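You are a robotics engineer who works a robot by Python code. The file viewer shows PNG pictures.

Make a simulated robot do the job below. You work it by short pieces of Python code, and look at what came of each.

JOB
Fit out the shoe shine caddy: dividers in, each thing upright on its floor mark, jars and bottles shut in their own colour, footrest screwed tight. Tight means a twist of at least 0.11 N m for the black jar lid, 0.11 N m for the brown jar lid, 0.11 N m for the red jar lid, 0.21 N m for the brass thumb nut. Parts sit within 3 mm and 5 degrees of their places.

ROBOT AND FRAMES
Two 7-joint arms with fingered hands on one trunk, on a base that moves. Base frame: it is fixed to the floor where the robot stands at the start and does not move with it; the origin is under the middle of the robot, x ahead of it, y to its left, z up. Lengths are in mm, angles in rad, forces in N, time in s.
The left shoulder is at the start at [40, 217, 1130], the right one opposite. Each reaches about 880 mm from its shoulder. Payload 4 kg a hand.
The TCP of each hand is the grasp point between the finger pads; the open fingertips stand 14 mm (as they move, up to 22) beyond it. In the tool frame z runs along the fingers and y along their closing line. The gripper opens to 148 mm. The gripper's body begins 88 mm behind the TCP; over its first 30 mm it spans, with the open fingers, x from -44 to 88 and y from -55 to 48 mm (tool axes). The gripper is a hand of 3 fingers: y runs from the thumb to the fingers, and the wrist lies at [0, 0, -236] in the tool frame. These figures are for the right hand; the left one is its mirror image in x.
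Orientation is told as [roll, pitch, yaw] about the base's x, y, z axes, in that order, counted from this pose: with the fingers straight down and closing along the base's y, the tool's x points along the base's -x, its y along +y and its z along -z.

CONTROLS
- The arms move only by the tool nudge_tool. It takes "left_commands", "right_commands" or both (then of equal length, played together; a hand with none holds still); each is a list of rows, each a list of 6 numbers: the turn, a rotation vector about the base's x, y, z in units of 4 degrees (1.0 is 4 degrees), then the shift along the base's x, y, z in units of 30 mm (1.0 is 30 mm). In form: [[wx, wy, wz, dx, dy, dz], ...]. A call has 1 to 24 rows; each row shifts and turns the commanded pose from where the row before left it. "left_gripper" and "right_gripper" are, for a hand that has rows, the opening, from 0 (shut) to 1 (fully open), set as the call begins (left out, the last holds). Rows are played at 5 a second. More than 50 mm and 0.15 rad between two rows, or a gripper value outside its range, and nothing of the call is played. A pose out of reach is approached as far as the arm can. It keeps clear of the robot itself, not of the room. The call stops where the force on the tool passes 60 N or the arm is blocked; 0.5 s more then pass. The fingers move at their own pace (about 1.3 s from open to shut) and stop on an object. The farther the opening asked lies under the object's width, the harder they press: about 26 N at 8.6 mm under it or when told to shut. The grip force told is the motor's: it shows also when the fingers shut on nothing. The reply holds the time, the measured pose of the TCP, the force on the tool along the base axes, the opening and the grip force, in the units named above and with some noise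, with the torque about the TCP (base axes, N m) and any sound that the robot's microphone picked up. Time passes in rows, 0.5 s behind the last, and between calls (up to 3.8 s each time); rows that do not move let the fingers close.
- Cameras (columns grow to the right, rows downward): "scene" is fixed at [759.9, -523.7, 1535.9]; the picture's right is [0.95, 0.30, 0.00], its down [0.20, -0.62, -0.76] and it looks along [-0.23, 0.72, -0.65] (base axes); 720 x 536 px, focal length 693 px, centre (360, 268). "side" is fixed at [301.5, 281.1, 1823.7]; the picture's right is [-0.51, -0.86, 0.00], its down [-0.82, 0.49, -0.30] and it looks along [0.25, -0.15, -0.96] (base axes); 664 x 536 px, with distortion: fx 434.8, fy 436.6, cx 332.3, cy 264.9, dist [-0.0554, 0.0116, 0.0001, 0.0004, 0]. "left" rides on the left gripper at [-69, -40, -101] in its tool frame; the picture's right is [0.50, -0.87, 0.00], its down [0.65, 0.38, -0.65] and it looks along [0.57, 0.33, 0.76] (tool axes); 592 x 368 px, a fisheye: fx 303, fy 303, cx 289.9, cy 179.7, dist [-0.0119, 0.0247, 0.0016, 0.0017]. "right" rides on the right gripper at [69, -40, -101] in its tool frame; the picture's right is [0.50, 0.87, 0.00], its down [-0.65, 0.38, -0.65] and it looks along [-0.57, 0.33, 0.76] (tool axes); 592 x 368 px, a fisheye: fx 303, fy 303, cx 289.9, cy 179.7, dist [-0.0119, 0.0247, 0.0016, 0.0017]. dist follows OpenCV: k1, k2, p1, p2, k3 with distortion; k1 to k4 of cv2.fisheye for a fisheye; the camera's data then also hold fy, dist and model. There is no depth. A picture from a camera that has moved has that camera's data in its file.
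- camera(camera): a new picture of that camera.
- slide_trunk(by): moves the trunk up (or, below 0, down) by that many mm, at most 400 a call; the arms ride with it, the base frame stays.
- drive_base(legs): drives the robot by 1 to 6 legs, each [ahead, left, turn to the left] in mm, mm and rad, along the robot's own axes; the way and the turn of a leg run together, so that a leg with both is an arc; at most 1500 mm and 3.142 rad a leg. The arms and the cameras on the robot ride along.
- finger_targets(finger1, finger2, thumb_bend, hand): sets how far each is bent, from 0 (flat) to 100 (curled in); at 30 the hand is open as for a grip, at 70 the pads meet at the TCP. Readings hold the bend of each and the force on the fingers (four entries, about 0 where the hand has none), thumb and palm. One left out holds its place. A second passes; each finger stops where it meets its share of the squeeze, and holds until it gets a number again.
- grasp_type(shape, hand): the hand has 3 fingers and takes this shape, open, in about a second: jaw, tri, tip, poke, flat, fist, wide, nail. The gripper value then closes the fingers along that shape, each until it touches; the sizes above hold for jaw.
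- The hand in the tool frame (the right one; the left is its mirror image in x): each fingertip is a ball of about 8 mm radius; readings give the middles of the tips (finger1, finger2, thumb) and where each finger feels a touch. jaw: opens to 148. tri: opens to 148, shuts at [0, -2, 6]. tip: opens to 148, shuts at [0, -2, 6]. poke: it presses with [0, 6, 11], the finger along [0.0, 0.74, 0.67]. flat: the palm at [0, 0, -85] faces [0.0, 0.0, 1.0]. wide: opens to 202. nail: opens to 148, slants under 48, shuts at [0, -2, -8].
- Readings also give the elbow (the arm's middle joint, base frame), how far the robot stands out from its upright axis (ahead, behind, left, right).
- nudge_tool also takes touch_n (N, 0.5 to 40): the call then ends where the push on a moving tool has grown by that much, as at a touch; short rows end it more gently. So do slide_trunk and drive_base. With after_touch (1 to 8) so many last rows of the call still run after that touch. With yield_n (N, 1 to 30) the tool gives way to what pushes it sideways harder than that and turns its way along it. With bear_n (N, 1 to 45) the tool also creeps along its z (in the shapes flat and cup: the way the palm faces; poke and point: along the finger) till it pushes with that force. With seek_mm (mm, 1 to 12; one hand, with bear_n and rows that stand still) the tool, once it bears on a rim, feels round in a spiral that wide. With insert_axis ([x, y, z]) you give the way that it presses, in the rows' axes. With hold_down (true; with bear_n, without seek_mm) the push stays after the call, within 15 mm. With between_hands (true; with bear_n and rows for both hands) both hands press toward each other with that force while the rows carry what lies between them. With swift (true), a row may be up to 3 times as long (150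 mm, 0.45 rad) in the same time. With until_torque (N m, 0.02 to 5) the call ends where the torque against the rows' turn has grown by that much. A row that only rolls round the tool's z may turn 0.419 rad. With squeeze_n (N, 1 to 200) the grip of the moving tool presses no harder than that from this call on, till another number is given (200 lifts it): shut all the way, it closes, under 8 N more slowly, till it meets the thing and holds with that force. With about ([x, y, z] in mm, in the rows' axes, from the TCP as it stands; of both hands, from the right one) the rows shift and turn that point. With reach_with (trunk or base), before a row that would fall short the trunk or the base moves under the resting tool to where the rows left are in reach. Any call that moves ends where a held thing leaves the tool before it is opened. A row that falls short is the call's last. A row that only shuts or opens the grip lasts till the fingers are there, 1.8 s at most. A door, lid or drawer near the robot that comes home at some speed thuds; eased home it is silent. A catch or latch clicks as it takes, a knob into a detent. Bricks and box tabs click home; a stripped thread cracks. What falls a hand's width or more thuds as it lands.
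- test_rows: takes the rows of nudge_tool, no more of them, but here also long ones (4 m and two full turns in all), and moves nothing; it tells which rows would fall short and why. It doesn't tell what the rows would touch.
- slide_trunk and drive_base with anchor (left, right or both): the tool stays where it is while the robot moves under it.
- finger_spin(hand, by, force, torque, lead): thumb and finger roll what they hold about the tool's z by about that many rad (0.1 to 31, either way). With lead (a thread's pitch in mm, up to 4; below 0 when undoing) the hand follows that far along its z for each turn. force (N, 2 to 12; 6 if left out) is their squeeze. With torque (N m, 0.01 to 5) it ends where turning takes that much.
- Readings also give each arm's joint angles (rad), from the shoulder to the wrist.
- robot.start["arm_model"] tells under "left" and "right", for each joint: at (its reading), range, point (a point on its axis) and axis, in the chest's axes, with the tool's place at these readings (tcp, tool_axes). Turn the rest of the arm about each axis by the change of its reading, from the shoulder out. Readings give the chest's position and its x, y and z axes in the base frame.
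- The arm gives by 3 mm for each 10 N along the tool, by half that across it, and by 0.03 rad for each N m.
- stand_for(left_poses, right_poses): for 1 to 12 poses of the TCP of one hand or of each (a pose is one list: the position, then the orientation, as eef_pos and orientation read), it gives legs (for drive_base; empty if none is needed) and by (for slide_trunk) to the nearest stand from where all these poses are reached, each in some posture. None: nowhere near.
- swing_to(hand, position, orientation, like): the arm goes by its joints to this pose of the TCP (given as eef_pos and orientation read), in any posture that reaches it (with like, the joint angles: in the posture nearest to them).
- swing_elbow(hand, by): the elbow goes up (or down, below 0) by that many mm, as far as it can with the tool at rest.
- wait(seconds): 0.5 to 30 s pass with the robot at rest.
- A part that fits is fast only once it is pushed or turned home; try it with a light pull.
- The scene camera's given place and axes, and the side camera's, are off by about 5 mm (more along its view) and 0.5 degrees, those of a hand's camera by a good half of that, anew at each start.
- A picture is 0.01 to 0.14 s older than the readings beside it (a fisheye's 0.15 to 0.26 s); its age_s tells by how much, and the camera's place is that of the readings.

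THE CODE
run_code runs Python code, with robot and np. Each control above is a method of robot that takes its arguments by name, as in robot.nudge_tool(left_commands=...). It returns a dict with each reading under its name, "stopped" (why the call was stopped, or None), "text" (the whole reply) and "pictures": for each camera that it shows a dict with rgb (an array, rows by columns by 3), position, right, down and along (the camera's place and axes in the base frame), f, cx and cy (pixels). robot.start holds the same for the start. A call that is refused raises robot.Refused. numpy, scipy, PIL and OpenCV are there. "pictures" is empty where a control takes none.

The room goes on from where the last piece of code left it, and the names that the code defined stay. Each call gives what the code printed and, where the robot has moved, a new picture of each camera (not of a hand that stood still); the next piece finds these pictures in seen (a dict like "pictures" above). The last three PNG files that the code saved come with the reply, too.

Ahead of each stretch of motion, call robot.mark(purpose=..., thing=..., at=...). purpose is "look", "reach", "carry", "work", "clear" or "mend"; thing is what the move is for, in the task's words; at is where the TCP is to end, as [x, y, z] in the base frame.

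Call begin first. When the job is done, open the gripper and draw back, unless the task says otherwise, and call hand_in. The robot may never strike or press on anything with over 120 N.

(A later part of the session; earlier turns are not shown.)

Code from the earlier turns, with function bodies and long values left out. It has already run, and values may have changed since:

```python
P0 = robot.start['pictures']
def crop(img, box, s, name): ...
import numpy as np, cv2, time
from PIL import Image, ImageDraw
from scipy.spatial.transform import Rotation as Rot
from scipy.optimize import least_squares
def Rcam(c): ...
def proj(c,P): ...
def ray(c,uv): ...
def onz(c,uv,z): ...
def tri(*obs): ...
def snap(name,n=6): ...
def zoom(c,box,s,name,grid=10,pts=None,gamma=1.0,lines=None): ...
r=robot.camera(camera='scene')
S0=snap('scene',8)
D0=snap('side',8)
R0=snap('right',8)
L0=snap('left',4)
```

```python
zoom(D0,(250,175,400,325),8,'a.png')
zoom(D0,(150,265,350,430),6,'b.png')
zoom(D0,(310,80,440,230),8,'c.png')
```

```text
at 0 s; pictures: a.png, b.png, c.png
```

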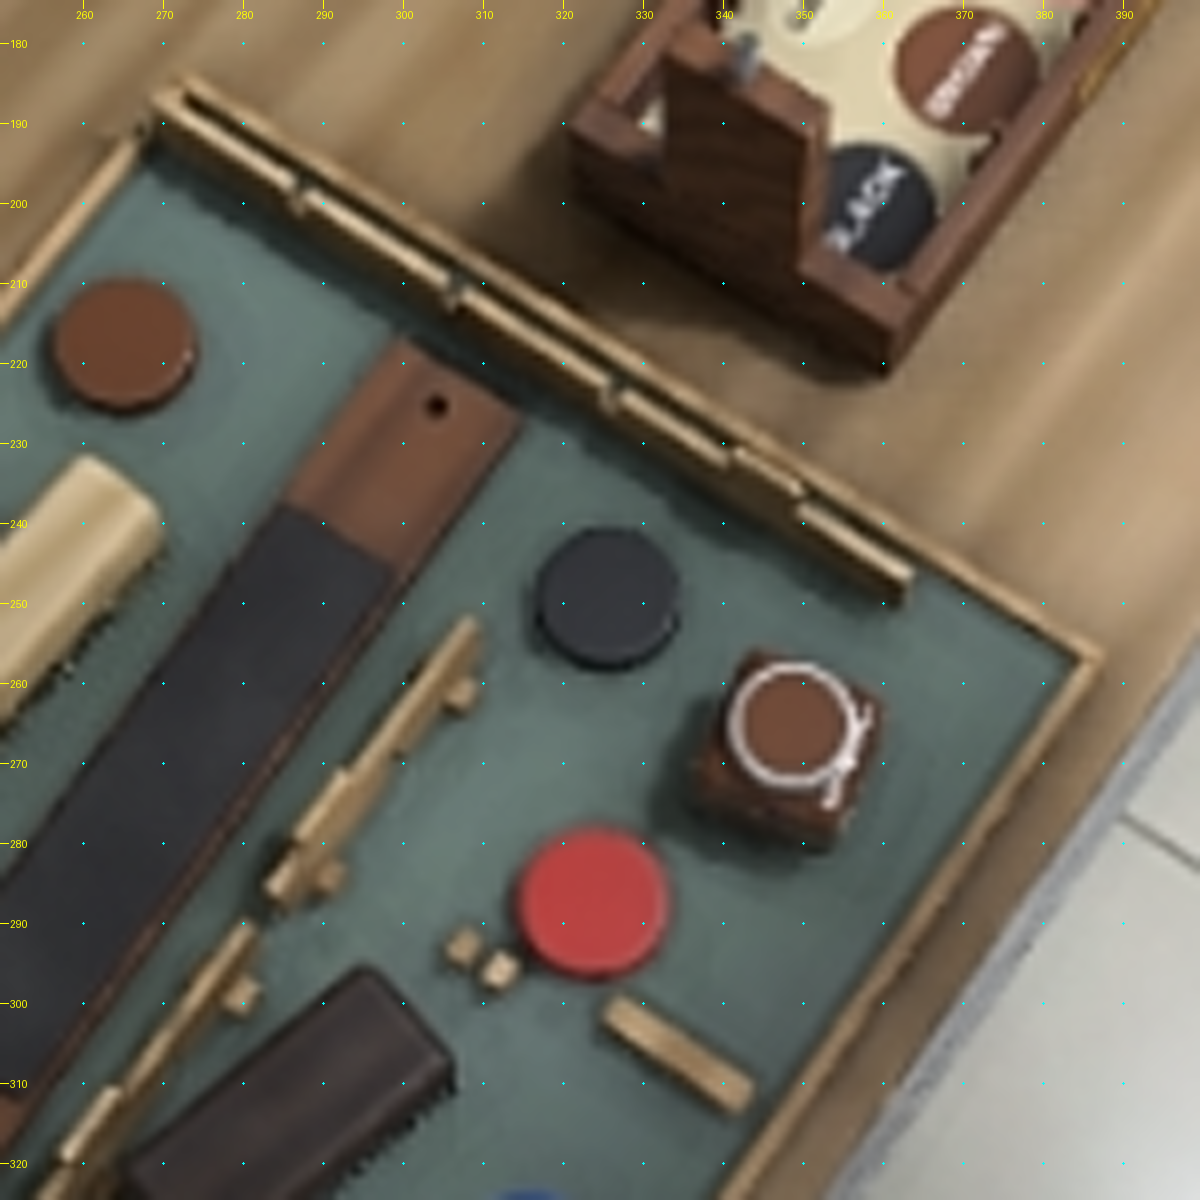

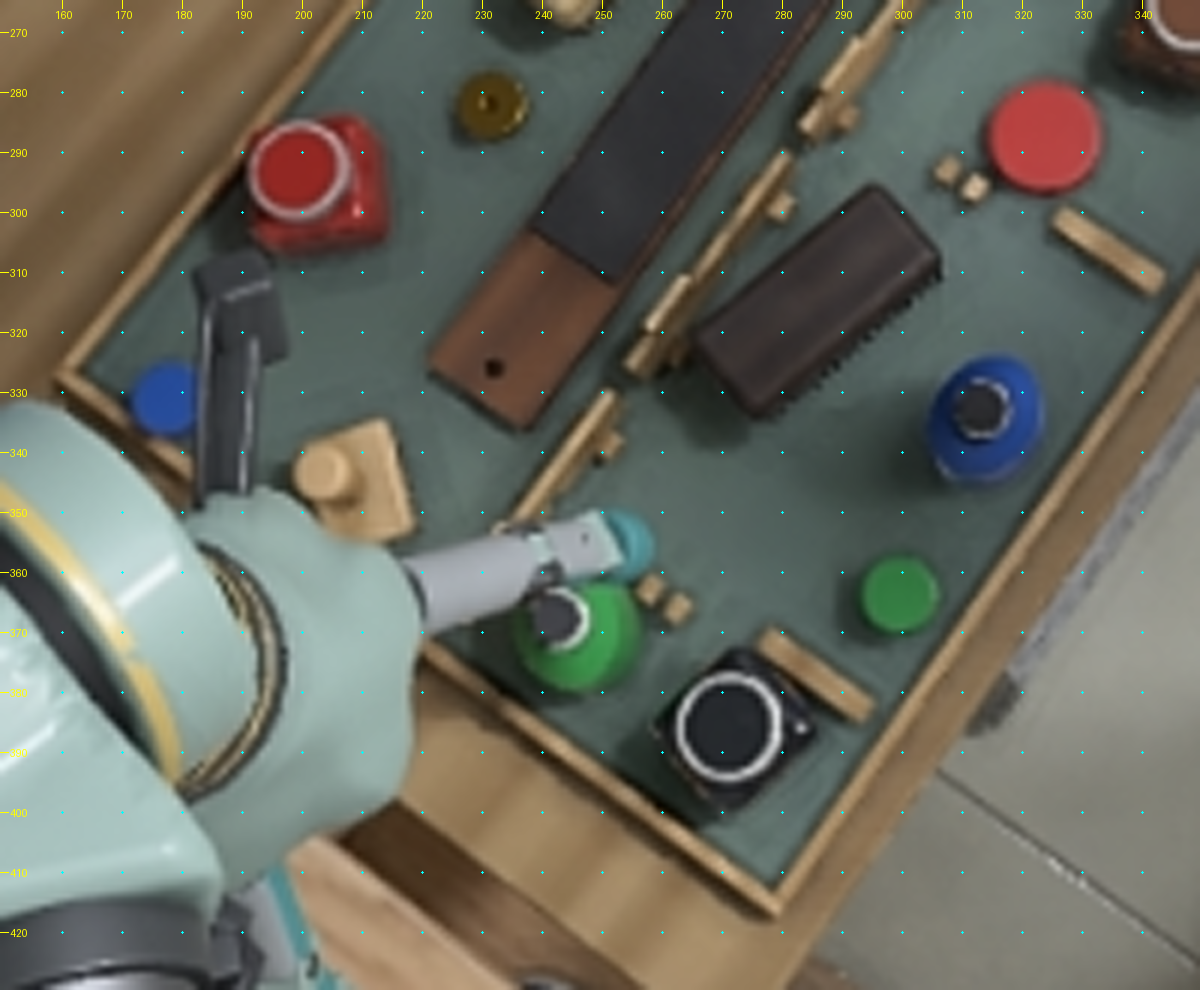

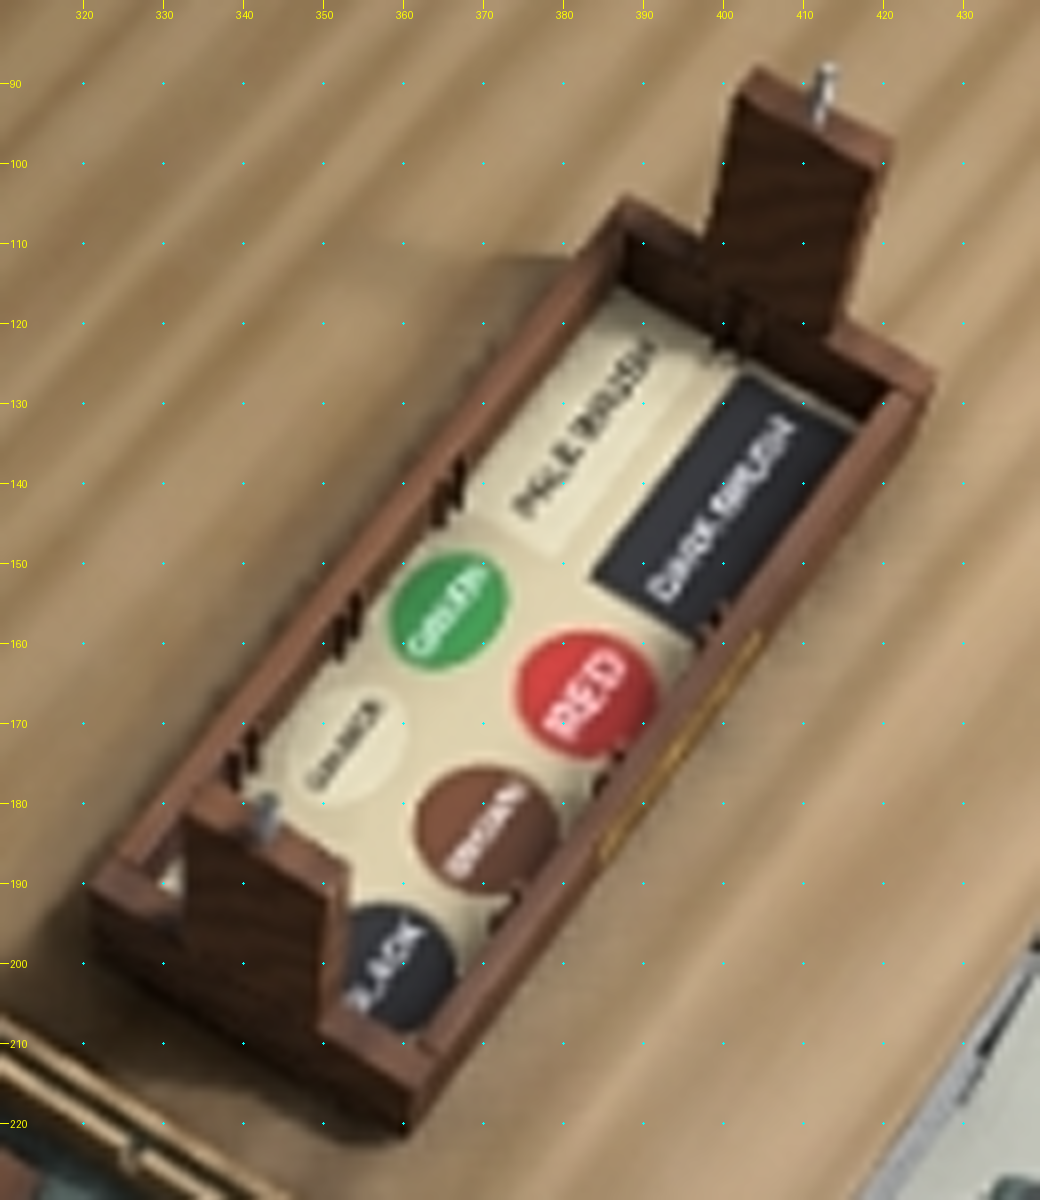

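```python
zoom(R0,(110,135,270,260),8,'a.png',gamma=0.7)
zoom(L0,(230,0,450,110),6,'b.png')
```

```text
at 0 s; pictures: a.png, b.png
```

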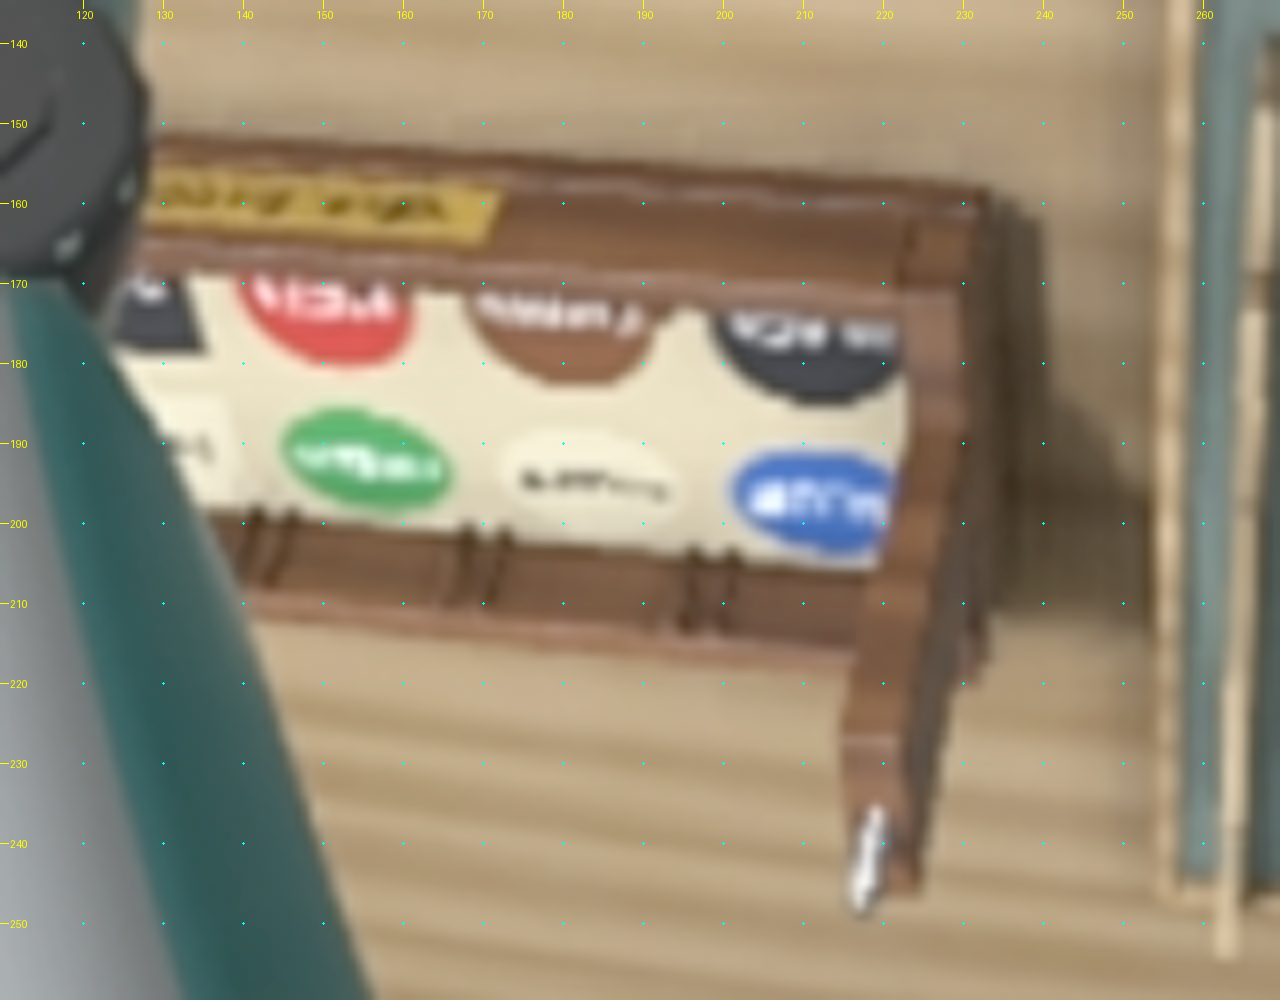

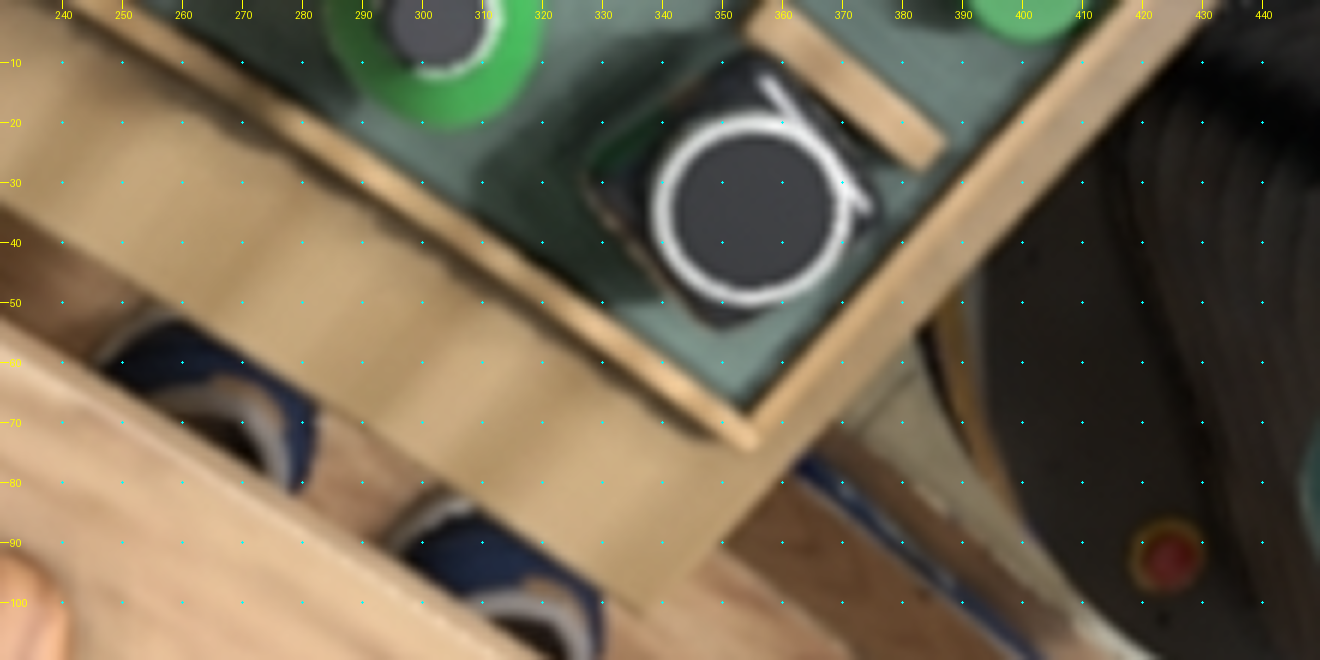

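```python
obs={'S':dict(kjar=(317.0,211.1),gbot=(357.6,196.4),bbot=(317,255.2),gcap=(308.9,253.9),daub=(415.8,187.7),holeL=(414.9,241.5),tFL=(287.8,217.7),peg1=(346.3,233.9),peg2=(353.7,233.3),bcap=(458.7,205.7),rjar=(476.5,223.5),nut1=(464.9,267.8),nut2=(513.5,301.8),tFR=(481,203),njar=(346,347.9),rlid=(357.3,331),klid=(401.5,369.5),peg3=(361.7,313.5),peg4=(370.3,312.8),tNL=(306.8,423.5),nlid=(519.7,348.3),tNR=(570.5,394.5),studL=(452,364.2),BROWN=(439.9,508.5),BLUE=(472.6,459.1)),
'D':dict(nlid=(265.2,217.4),klid=(325.7,248.8),njar=(348.7,265),rlid=(323.8,287),holeR=(304.2,225.2),peg3=(312,295.7),peg4=(307.5,292.8),tNL=(387.4,256.4),tNR=(272.4,183.5),studL=(342.9,179.8),BROWN=(370.3,183.3),rjar=(199.4,292.9),nut1=(231.2,281.7),holeL=(231.9,325.9),bcap=(177.2,330.9),daub=(202.9,343.2),gbot=(242.2,367.9),bbot=(313,332.4),gcap=(299.6,363.6),kjar=(271.1,385.6),tFL=(279.2,417.2),tFR=(158.4,327.1),peg1=(262.6,365.7),peg2=(258.1,362.6),GREEN=(365.6,155.9),nut2=(236.0,241.4)),
'R':dict(njar=(309,159.2),rlid=(345.8,159.6),klid=(295,178.4),bbot=(423,164.4),gcap=(448,144.8),holeR=(280.2,209),holeL=(421,214),rjar=(402.8,255.2),bcap=(435.4,242.6),nut1=(377,232.8),tNL=(256.6,106.6),tNR=(254,246.8),studL=(217.2,247.7),GREEN=(155.4,192),BLUE=(212.8,197.3)),
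'L':dict(kjar=(354.9,34.4),gbot=(302.6,2.9),tFL=(354.6,74.9))}
cams={'S':S0,'D':D0,'R':R0,'L':L0}
def adj(c,p):
    c=dict(c); Q=Rot.from_rotvec(p[3:6]).as_matrix()
    c['position']=np.array(c['position'])+p[:3]
    for k in ['right','down','along']: c[k]=Q@np.array(c[k])
    return c
names=sorted({n for o in obs.values() for n in o})
X0=np.array([tri(*[(cams[k],obs[k][n]) for k in obs if n in obs[k]])[0] for n in names])
sig={'S':(5,.009),'D':(5,.009),'R':(3,.005),'L':(3,.005)}
def res(x):
    out=[];X=x[24:].reshape(-1,3)
    for i,k in enumerate(cams):
        p=x[6*i:6*i+6]; c=adj(cams[k],p)
        out+=list(p[:3]/sig[k][0])+list(p[3:]/sig[k][1])
        idx=[names.index(n) for n in obs[k]]
        out+=list(((proj(c,X[idx])-np.array(list(obs[k].values())))/0.4).ravel())
    return np.array(out)
s=least_squares(res,np.r_[np.zeros(24),X0.ravel()],loss='soft_l1',x_scale='jac')
print(np.sqrt(np.mean(s.fun**2)))
C={k:adj(cams[k],s.x[6*i:6*i+6]) for i,k in enumerate(cams)}
for i,k in enumerate(cams): print(k,s.x[6*i:6*i+3],np.degrees(s.x[6*i+3:6*i+6]))
W=dict(zip(names,s.x[24:].reshape(-1,3)))
for n in names: print(n,W[n])
def RT(o): return Rot.from_euler('xyz',o).as_matrix()@np.diag([-1.,1,-1])
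tips=[]
for h in ['left','right']:
    tips+=[np.array(robot.start[h+'_eef_pos'])+RT(robot.start[h+'_orientation'])@np.array(t) for t in robot.start[h+'_fingertips']]
zoom(C['S'],(80,0,420,300),4,'a.png',grid=20,pts=tips)
zoom(C['D'],(170,210,510,460),4,'b.png',grid=20,pts=tips)
```

```text
0.3728351181633324
S [-0.39  0.42  0.54] [ 0.13  0.27 -0.22]
D [ 1.58  3.36 -3.27] [-0.06  0.11  0.08]
R [-0.09 -2.46  1.33] [ 0.15 -0.17  0.03]
L [-0.31  0.77 -0.43] [ 0.05 -0.   -0.  ]
BLUE [741.34  -1.47 790.14]
BROWN [716.66 -80.25 790.27]
GREEN [ 792.12 -113.01  790.25]
bbot [445.95 247.74 852.42]
bcap [620.18 520.95 796.5 ]
daub [548.85 469.56 855.19]
gbot [458.06 419.4  851.53]
gcap [407.38 307.75 798.34]
holeL [566.98 403.7  790.4 ]
holeR [701.32 128.59 792.23]
kjar [394.94 384.86 830.91]
klid [618.89 113.78 790.82]
njar [543.68  94.05 831.9 ]
nlid [772.73 203.91 790.54]
nut1 [663.36 355.47 792.89]
nut2 [750.89 297.92 792.71]
peg1 [447.81 384.42 793.32]
peg2 [459.48 390.19 793.  ]
peg3 [532.5  202.93 793.08]
peg4 [544.48 208.73 792.6 ]
rjar [664.93 430.28 830.9 ]
rlid [536.67 167.59 791.23]
studL [699.14  18.32 931.82]
tFL [328.78 406.59 787.1 ]
tFR [655.89 559.62 784.1 ]
tNL [523.55 -10.88 788.45]
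tNR [850.29 141.18 787.32]
at 0 s; pictures: a.png, b.png
```

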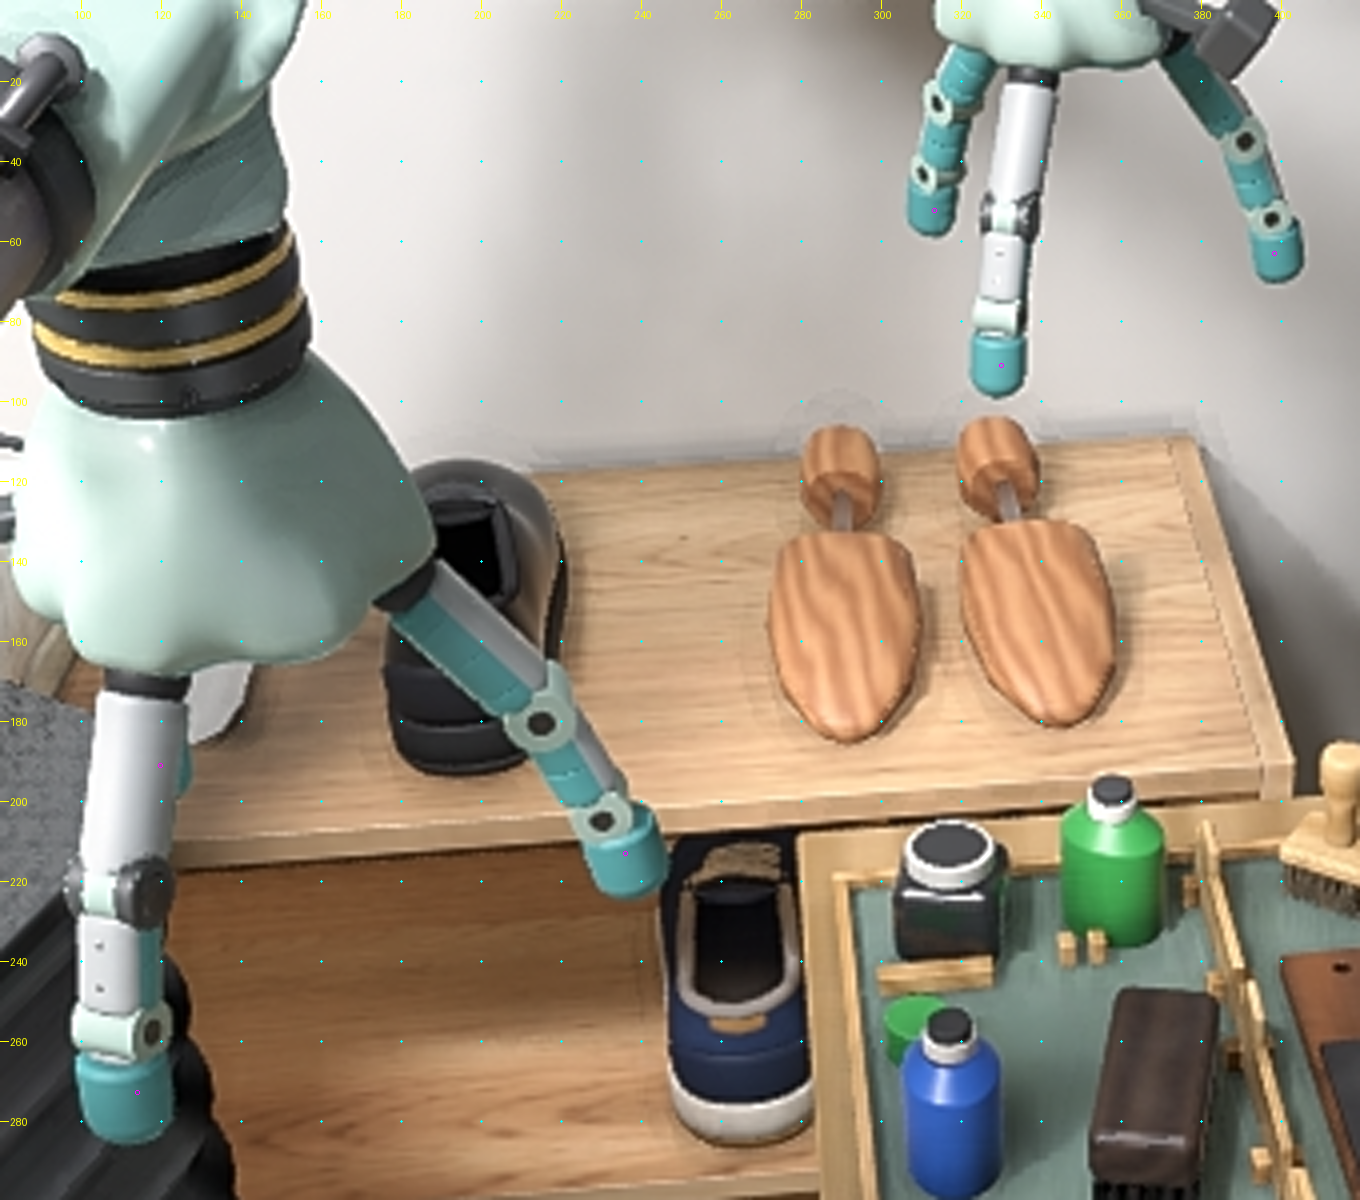

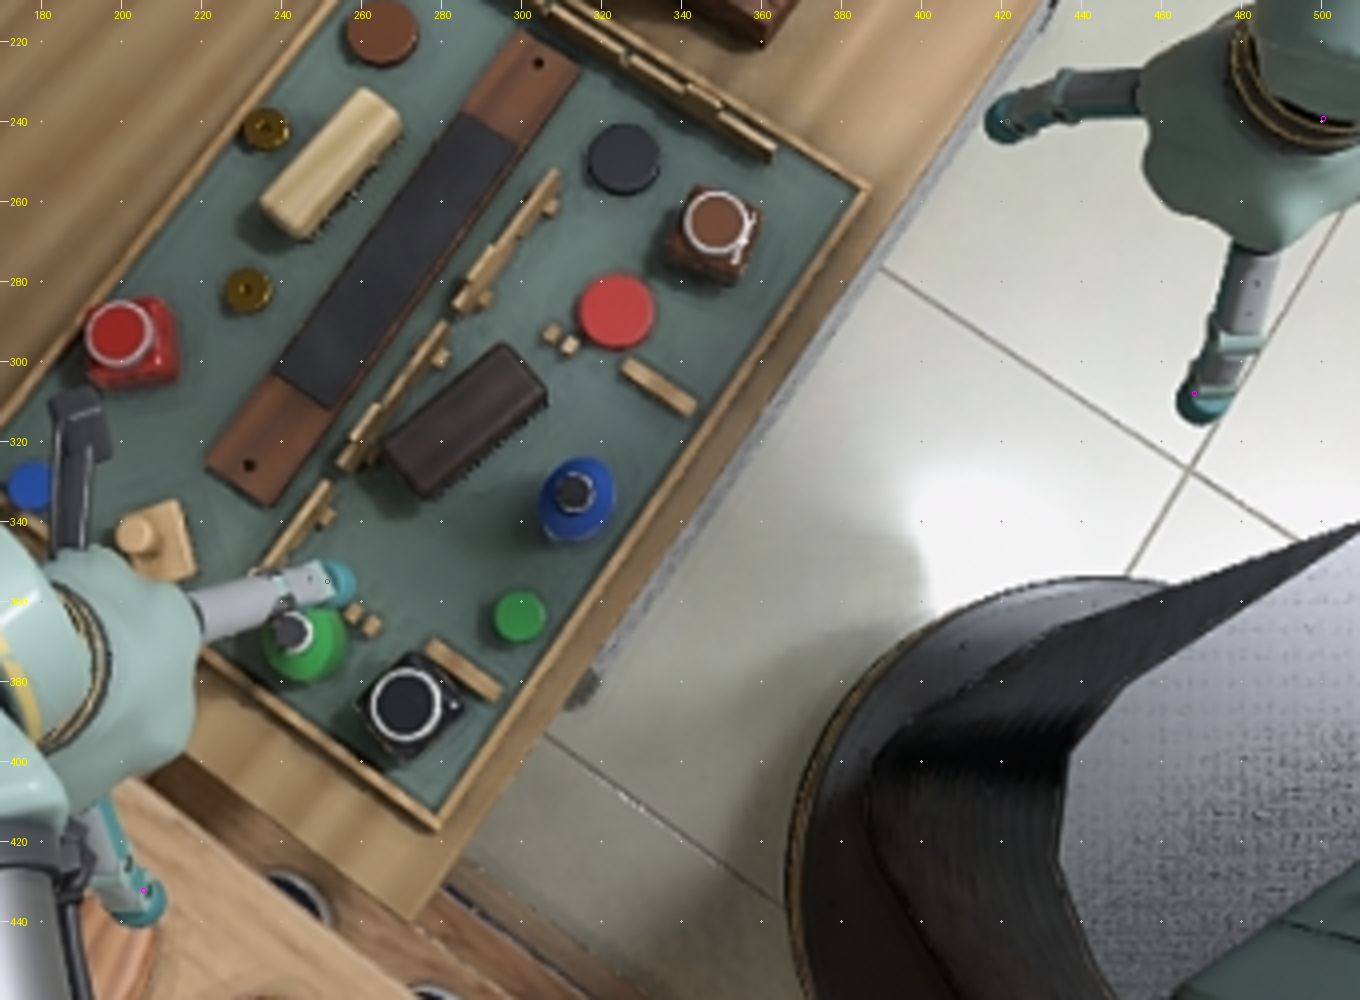

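```python
known={'S':[(tips[5],(110.9,274)),(tips[4],(236,213.6)),(tips[0],(312.3,52.6)),(tips[1],(398.8,63.6)),(tips[2],(329,91.8))],
       'D':[(tips[4],(421.3,239.6)),(tips[3],(469.8,309.6)),(tips[2],(253,355)),(tips[0],(205.3,435.3))]}
for k in known:
    for p,uv in known[k]: print(k,proj(C[k],p)[0]-uv)
groups=[['BLUE','BROWN','GREEN'],['bbot','gbot'],['bcap','gcap'],['holeL','holeR'],['kjar','njar','rjar'],['klid','nlid','rlid'],['nut1','nut2'],['peg1','peg2','peg3','peg4'],['tFL','tFR','tNL','tNR']]
def res2(x):
    out=list(res(x));X=x[24:].reshape(-1,3)
    for i,k in enumerate(cams):
        if k in known:
            c=adj(cams[k],x[6*i:6*i+6])
            for p,uv in known[k]: out+=list((proj(c,p)[0]-uv)/1.0)
    for g in groups:
        z=X[[names.index(n) for n in g],2]; out+=list((z-z.mean())/0.2)
    return np.array(out)
s=least_squares(res2,s.x,loss='soft_l1',x_scale='jac')
C={k:adj(cams[k],s.x[6*i:6*i+6]) for i,k in enumerate(cams)}
CP={k:s.x[6*i:6*i+6].copy() for i,k in enumerate(cams)}
for i,k in enumerate(cams): print(k,s.x[6*i:6*i+3],np.degrees(s.x[6*i+3:6*i+6]))
W=dict(zip(names,s.x[24:].reshape(-1,3)))
TH=np.radians(25); QT=Rot.from_euler('z',TH).as_matrix()
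def B(p): return np.array(p,float)@QT.T   # table -> base
def T(p): return np.array(p,float)@QT     # base -> table
for n in names: print(n,T(W[n]))
def ortho(c,z,ur,vr,s,name=None,grid=10,gamma=1.0,marks=None):
    # top view: up = +u, left = +v
    us=np.arange(ur[1],ur[0],-1/s); vs=np.arange(vr[1],vr[0],-1/s)
    V,U=np.meshgrid(vs,us); P=B(np.stack([U.ravel(),V.ravel(),np.full(U.size,z)],1))
    uv=proj(c,P).reshape(U.shape+(2,)).astype(np.float32)
    im=cv2.remap(c['rgb'],uv[...,0],uv[...,1],cv2.INTER_CUBIC)
    if gamma!=1: im=(255*(im/255.)**gamma).astype(np.uint8)
    if name is None: return im
    im=Image.fromarray(im); d=ImageDraw.Draw(im)
    lab=grid if grid*s>=28 else grid*2
    for v in range(int(np.ceil(vr[0]/grid))*grid,int(vr[1]),grid):
        X=(vr[1]-v)*s
        if v%lab==0: d.text((X-10,2),str(v),fill=(255,255,0))
        for u in range(int(np.ceil(ur[0]/grid))*grid,int(ur[1]),grid):
            Y=(ur[1]-u)*s; d.line([(X-1,Y),(X+1,Y)],fill=(0,255,255)); d.line([(X,Y-1),(X,Y+1)],fill=(0,255,255))
    for u in range(int(np.ceil(ur[0]/grid))*grid,int(ur[1]),grid):
        if u%lab==0: d.text((2,(ur[1]-u)*s-5),str(u),fill=(255,255,0))
    if marks is not None:
        for m in marks:
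            X=(vr[1]-m[1])*s;Y=(ur[1]-m[0])*s; r=m[2]*s if len(m)>2 else 2
            d.ellipse([X-r,Y-r,X+r,Y+r],outline=(255,0,255))
    im.save(name)
ortho(C['D'],790,(550,740),(-630,-240),3.5,'a.png')
ortho(C['S'],790,(550,740),(-630,-240),3.5,'b.png')
ortho(C['D'],791,(420,850),(-250,250),2.6,'c.png')
```

```text
S [ 3.11 -1.37]
S [ 0.03 -0.52]
S [86.05 10.51]
S [-85.59 -11.41]
S [ 0.89 -0.76]
D [0.09 0.35]
D [-1.5  -1.56]
D [-1.46  0.03]
D [-36.61 -79.6 ]
S [-0.9   0.47 -1.53] [ 0.37  0.2  -0.28]
D [ 3.59  3.54 -2.22] [ 0.06  0.11 -0.03]
R [ 0.9  -1.37  1.73] [ 0.34 -0.24 -0.04]
L [1.   1.92 0.18] [ 0.12 -0.03 -0.06]
BLUE [ 672.95 -313.34  791.91]
BROWN [ 617.3  -374.22  791.91]
GREEN [ 671.43 -435.67  791.91]
bbot [511.21  37.03 854.28]
bcap [784.22 210.14 800.26]
daub [698.08 193.99 858.21]
gbot [594.68 187.14 854.28]
gcap [501.87 107.87 800.28]
holeL [686.63 126.75 793.76]
holeR [ 692.1  -178.87  793.77]
kjar [523.2  182.64 833.58]
klid [ 610.94 -157.38  792.98]
njar [ 534.56 -143.44  833.59]
nlid [ 788.2  -140.84  792.99]
nut1 [753.46  42.51 795.68]
nut2 [808.15 -46.7  795.67]
peg1 [570.92 160.22 795.39]
peg2 [583.88 160.38 795.39]
peg3 [570.61 -40.19 795.37]
peg4 [583.84 -40.23 795.36]
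rjar [786.57 109.56 833.61]
rlid [559.48 -73.73 793.  ]
studL [ 642.84 -278.    933.27]
tFL [472.63 230.33 789.52]
tFR [832.44 229.44 789.49]
tNL [ 472.15 -229.62  789.53]
tNR [ 831.82 -230.33  789.52]
at 0 s; pictures: a.png, b.png, c.png
```

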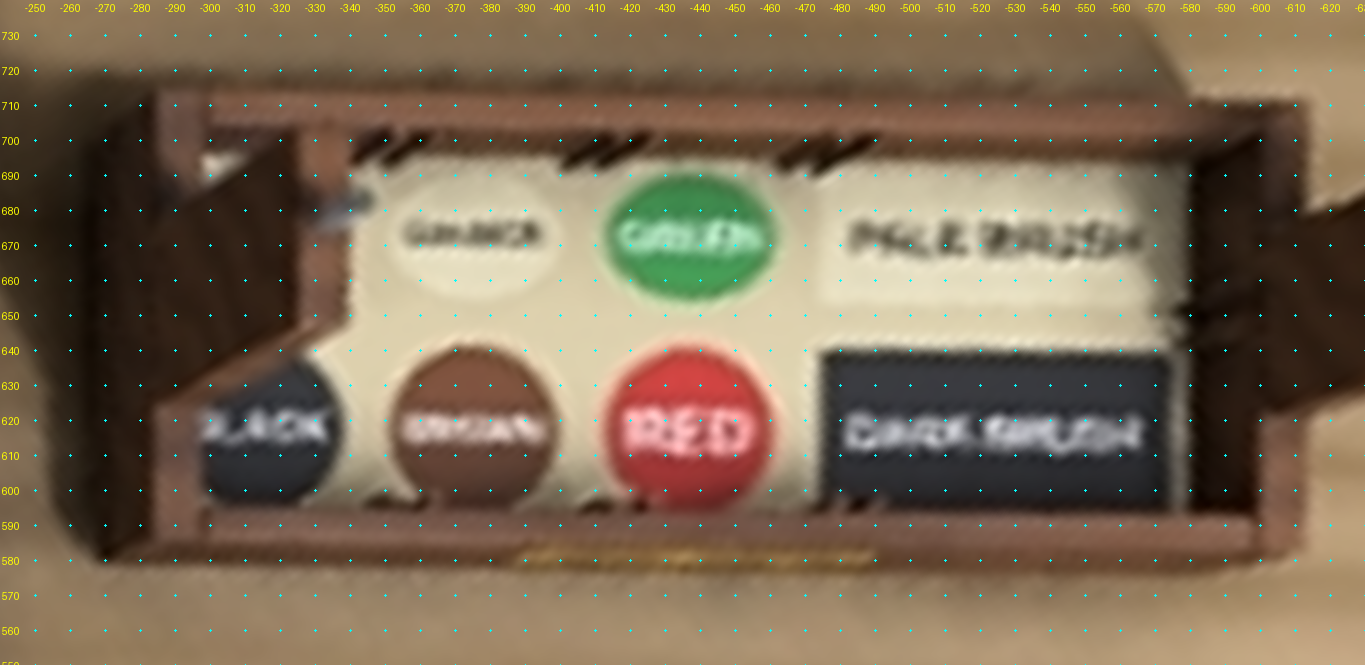

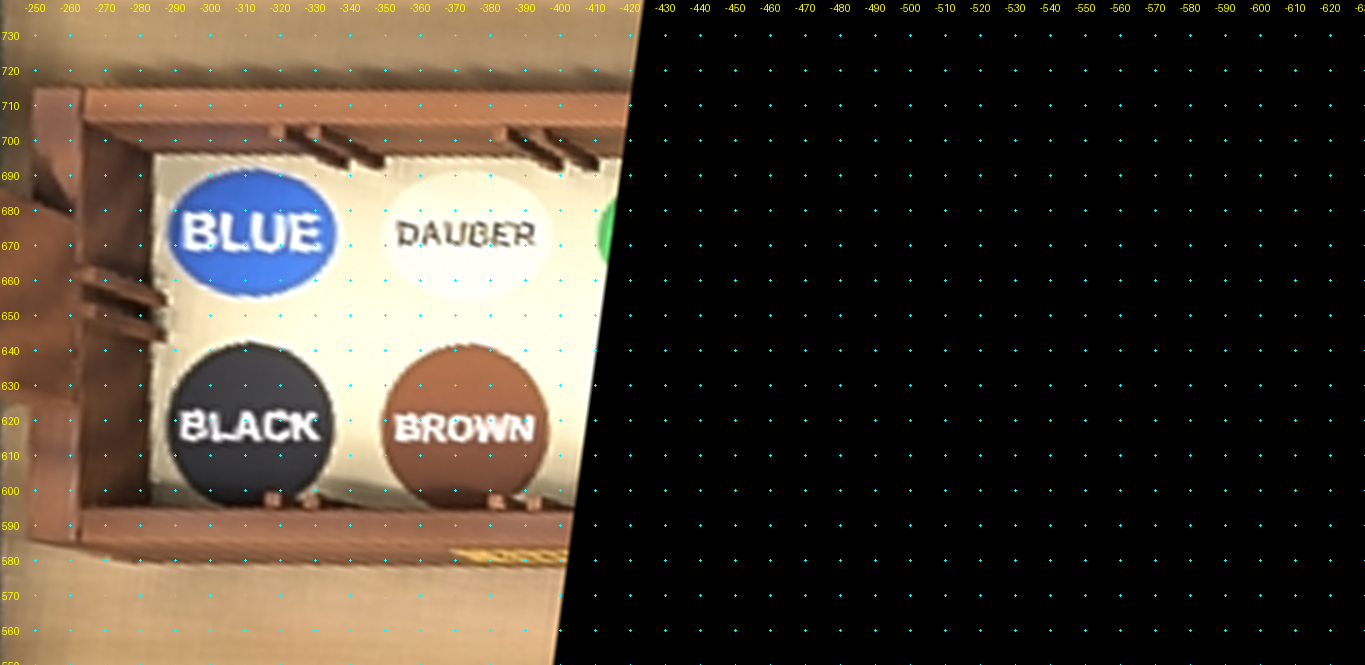

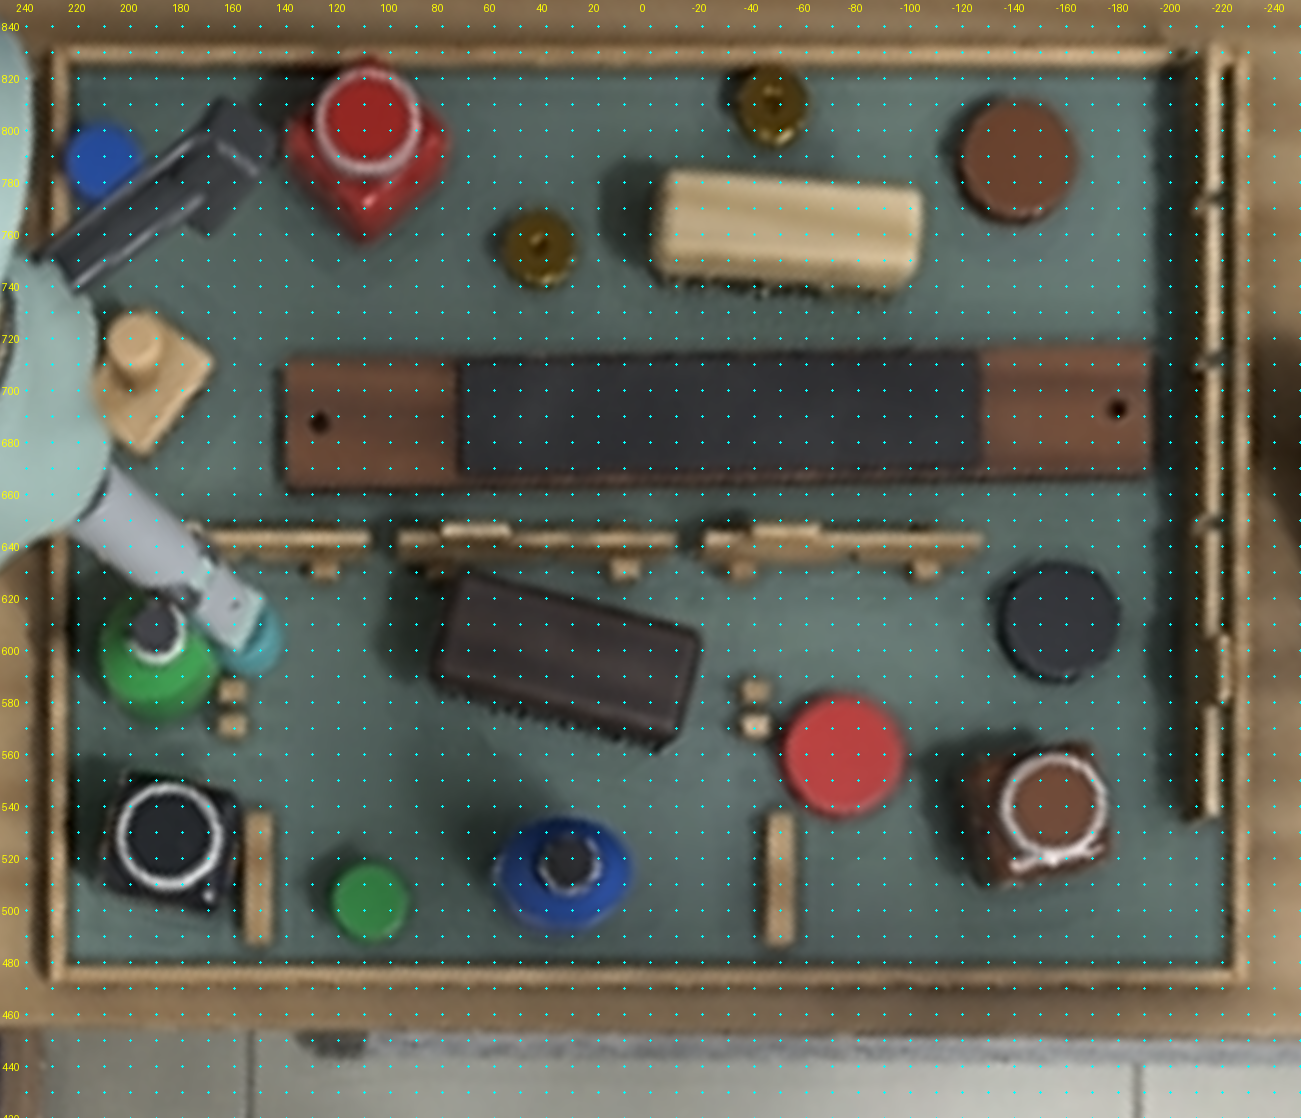

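```python
known={'S':[(tips[5],(110.9,274)),(tips[4],(236,213.6)),(tips[1],(312.3,52.6)),(tips[0],(398.8,63.6)),(tips[2],(329,91.8))],
       'D':[(tips[4],(421.3,239.6)),(tips[3],(469.8,309.6)),(tips[2],(253,355)),(tips[1],(205.3,435.3))]}
s=least_squares(res2,s.x,loss='soft_l1',x_scale='jac')
C={k:adj(cams[k],s.x[6*i:6*i+6]) for i,k in enumerate(cams)}
CP={k:s.x[6*i:6*i+6].copy() for i,k in enumerate(cams)}
for i,k in enumerate(cams): print(k,s.x[6*i:6*i+3],np.degrees(s.x[6*i+3:6*i+6]))
for k in known:
    for p,uv in known[k]: print(k,proj(C[k],p)[0]-uv)
W=dict(zip(names,s.x[24:].reshape(-1,3)))
for n in names: print(n,T(W[n]))
def t3(n,**o):
    p,e=tri(*[(C[k],uv) for k,uv in o.items()]); print(n,T(p),e); return T(p)
t3('longdiv near top',S=(351.7,394.3),D=(363.3,246.6),R=(267.6,147.5))
t3('longdiv far top',S=(562.6,373),D=(269,186),R=(262.8,254))
t3('tab near',S=(382,384.2),D=(349.8,236.1))
t3('tab far',S=(401.2,383),D=(341.3,231.1))
t3('caddy NL top',S=(395.3,425),D=(361.7,216.8),R=(230,171.5))
t3('caddy FL top',S=(491,415.5),D=(320.5,190.2))
t3('post NL top',S=(428.3,375),D=(351,193),R=(221.5,227))
t3('post FL top',S=(470.7,370.7),D=(332.8,182))
t3('div3 right top',S=(415.2,340),D=(308.2,252),R=(312,199))
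t3('div3 tab right',S=(407.7,302),D=(292.7,271.2),R=(347,205.5))
t3('div3 tab left',S=(404,292),D=(286.7,279.8),R=(360.7,206.3))
t3('div2 tab right',S=(395,255),D=(264,311),R=(403.3,208))
t3('div2 tab left',S=(392.5,245),D=(258,319.2),R=(415.2,208.8))
def planeimg(c,o,ex,ey,xr,yr,s,name=None,grid=10,gamma=1.0):
    # picture of the plane o + x*ex + y*ey (table axes); x to the right, y up
    xs=np.arange(xr[0],xr[1],1/s); ys=np.arange(yr[1],yr[0],-1/s)
    X,Y=np.meshgrid(xs,ys); P=B(np.array(o,float)+X.reshape(-1,1)*np.array(ex,float)+Y.reshape(-1,1)*np.array(ey,float))
    uv=proj(c,P).reshape(X.shape+(2,)).astype(np.float32)
    im=cv2.remap(c['rgb'],uv[...,0],uv[...,1],cv2.INTER_CUBIC)
    if gamma!=1: im=(255*(im/255.)**gamma).astype(np.uint8)
    im=Image.fromarray(im); d=ImageDraw.Draw(im)
    lab=grid if grid*s>=28 else grid*2
    for x in range(int(np.ceil(xr[0]/grid))*grid,int(xr[1]),grid):
        Xp=(x-xr[0])*s
        if x%lab==0: d.text((Xp-10,2),str(x),fill=(255,255,0))
        for y in range(int(np.ceil(yr[0]/grid))*grid,int(yr[1]),grid):
            Yp=(yr[1]-y)*s; d.line([(Xp-1,Yp),(Xp+1,Yp)],fill=(0,255,255)); d.line([(Xp,Yp-1),(Xp,Yp+1)],fill=(0,255,255))
    for y in range(int(np.ceil(yr[0]/grid))*grid,int(yr[1]),grid):
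        d.text((2,(yr[1]-y)*s-5),str(y),fill=(255,255,0))
    if name: im.save(name)
    return im
def vstack(ims,name):
    ims=[Image.open(i).copy() if isinstance(i,str) else i for i in ims]
    w=max(i.size[0] for i in ims); o=Image.new('RGB',(w,sum(i.size[1] for i in ims))); y=0
    for i in ims: o.paste(i,(0,y)); y+=i.size[1]
    o.save(name)
def hstack(ims,name):
    ims=[Image.open(i).copy() if isinstance(i,str) else i for i in ims]
    h=max(i.size[1] for i in ims); o=Image.new('RGB',(sum(i.size[0] for i in ims),h)); x=0
    for i in ims: o.paste(i,(x,0)); x+=i.size[0]
    o.save(name)
vstack([planeimg(C['S'],(0,-208,0),(1,0,0),(0,0,1),(510,850),(765,835),4),
planeimg(C['R'],(635,0,0),(0,-1,0),(0,0,1),(-200,140),(765,835),4),
planeimg(C['D'],(635,0,0),(0,-1,0),(0,0,1),(-200,140),(765,835),4)],'a.png')
```

```text
S [-2.21  3.39 -3.2 ] [ 0.32  0.2  -0.24]
D [ 2.79  2.54 -7.15] [-0.    0.03  0.01]
R [ 1.3  -1.11  1.08] [ 0.3  -0.27 -0.02]
L [ 0.49 -0.07 -0.14] [ 0.02 -0.03 -0.02]
S [ 0.78 -0.47]
S [-1.14  0.21]
S [0.39 0.23]
S [-0.66  0.31]
S [ 0.41 -0.1 ]
D [0.99 0.53]
D [-0.18 -1.05]
D [-1.32  1.13]
D [ 0.29 -1.41]
BLUE [ 671.47 -312.92  793.44]
BROWN [ 616.15 -373.5   793.44]
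GREEN [ 670.1  -434.71  793.44]
bbot [510.27  35.63 855.28]
bcap [781.66 207.79 801.56]
daub [696.   191.77 859.16]
gbot [593.22 184.89 855.28]
gcap [500.92 105.98 801.58]
holeL [684.68 124.82 795.13]
holeR [ 690.45 -179.12  795.15]
kjar [522.07 180.32 834.73]
klid [ 609.65 -157.76  794.39]
njar [ 533.65 -143.87  834.74]
nlid [ 786.   -141.23  794.4 ]
nut1 [751.25  41.11 797.03]
nut2 [805.75 -47.57 797.03]
peg1 [569.56 158.01 796.76]
peg2 [582.45 158.17 796.75]
peg3 [569.43 -41.22 796.74]
peg4 [582.59 -41.26 796.72]
rjar [784.11 107.83 834.75]
rlid [558.38 -74.59 794.4 ]
studL [ 641.51 -277.62  934.02]
tFL [471.73 227.65 790.96]
tFR [829.59 226.98 790.92]
tNL [ 471.61 -229.71  790.97]
tNR [ 829.5  -230.23  790.97]
longdiv near top [ 532.66 -208.82  813.95] [0.8, 0.4, 0.9]
longdiv far top [ 821.43 -210.31  814.84] [0.6, 0.6, 0.8]
tab near [ 573.   -208.49  828.33] [0.3, 0.3]
tab far [ 598.16 -208.36  826.39] [0.8, 0.8]
caddy NL top [ 579.16 -269.97  821.76] [1.3, 1.6, 0.4]
caddy FL top [ 703.11 -272.14  822.06] [0.3, 0.3]
post NL top [ 615.36 -271.1   911.77] [1.1, 2.1, 1.3]
post FL top [ 666.18 -270.32  910.05] [1.6, 1.6]
div3 right top [ 636.08 -123.02  815.21] [1.3, 1.2, 1.6]
div3 tab right [635.83 -59.27 828.8 ] [0.2, 0.7, 0.8]
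div3 tab left [635.4  -34.1  828.01] [1.5, 0.4, 1.5]
div2 tab right [636.52  55.02 826.61] [0.5, 1.4, 1.4]
div2 tab left [635.92  79.08 828.6 ] [1.0, 1.0, 1.1]
at 0 s; pictures: a.png
```

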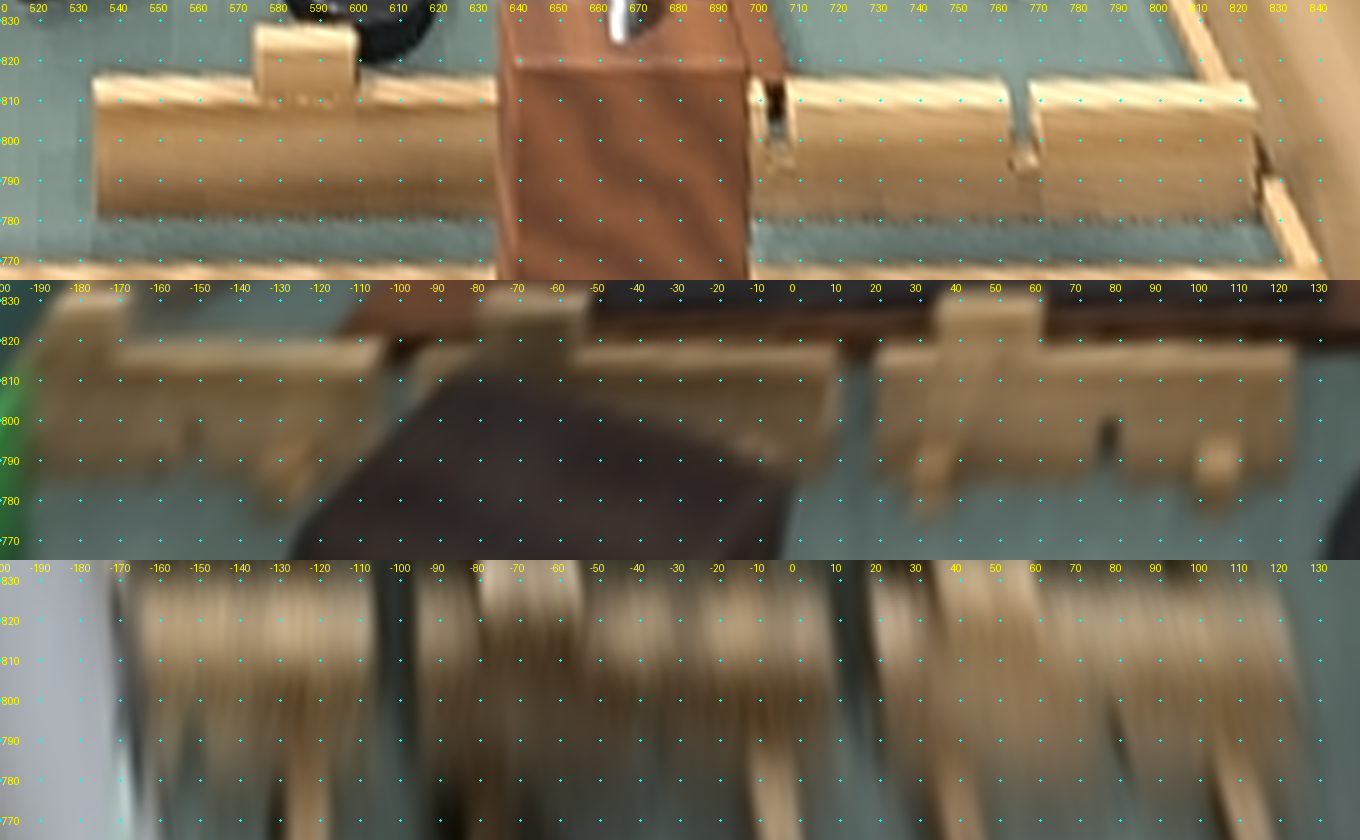

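```python
ortho(C['D'],0,(-400,1100),(-1200,700),0.7,'a.png',grid=100)
ortho(C['D'],780,(-200,1300),(-1100,700),0.7,'b.png',grid=100)
# finger links of the right hand, finger2, in its vertical plane
p0=np.array(robot.start['right_eef_pos']); dirn=np.array([0.866,0.5,0]); nrm=np.array([0.5,-0.866,0])
for nm,(X,Y),off in [('base',(407,585),0),('j2',(541,722),9),('j3',(603,821),8),('tip',(626,856),0)]:
    o,d=ray(C['S'],(X/4+79.5,Y/4-.5)); t=((p0+nrm*off-o)@nrm)/(d@nrm); p=o+t*d-p0
    print(nm,p@dirn,-p[2])
t3('rack corner',S=(402,191),L=(193,25))
t3('rack back corner',S=(378,109),L=(120,182))
t3('dark NR top',S=(352.5,284.5),D=(306,307.5))
t3('dark FR top',S=(378,285.5),D=(295,295.5))
t3('dark FL top',S=(384,249),D=(265.5,320.3))
t3('dark NL top',S=(359,246.5),D=(276.5,333))
```

```text
base 40.598578856009844 -82.11460018107732
j2 67.07530139568277 -44.65439140867329
j3 78.57759362385357 -11.965737314722901
tip 83.13808618960502 5.574920498997471
rack corner [690.48 289.87 786.76] [1.7, 1.7]
rack back corner [700.17 637.61 778.68] [0.3, 0.3]
dark NR top [560.    -5.64 825.34] [0.0, 0.0]
dark FR top [597.8  -14.27 826.24] [0.4, 0.4]
dark FL top [620.43  71.33 826.78] [0.8, 0.8]
dark NL top [581.32  80.64 829.02] [0.3, 0.3]
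at 0 s; pictures: a.png, b.png
```

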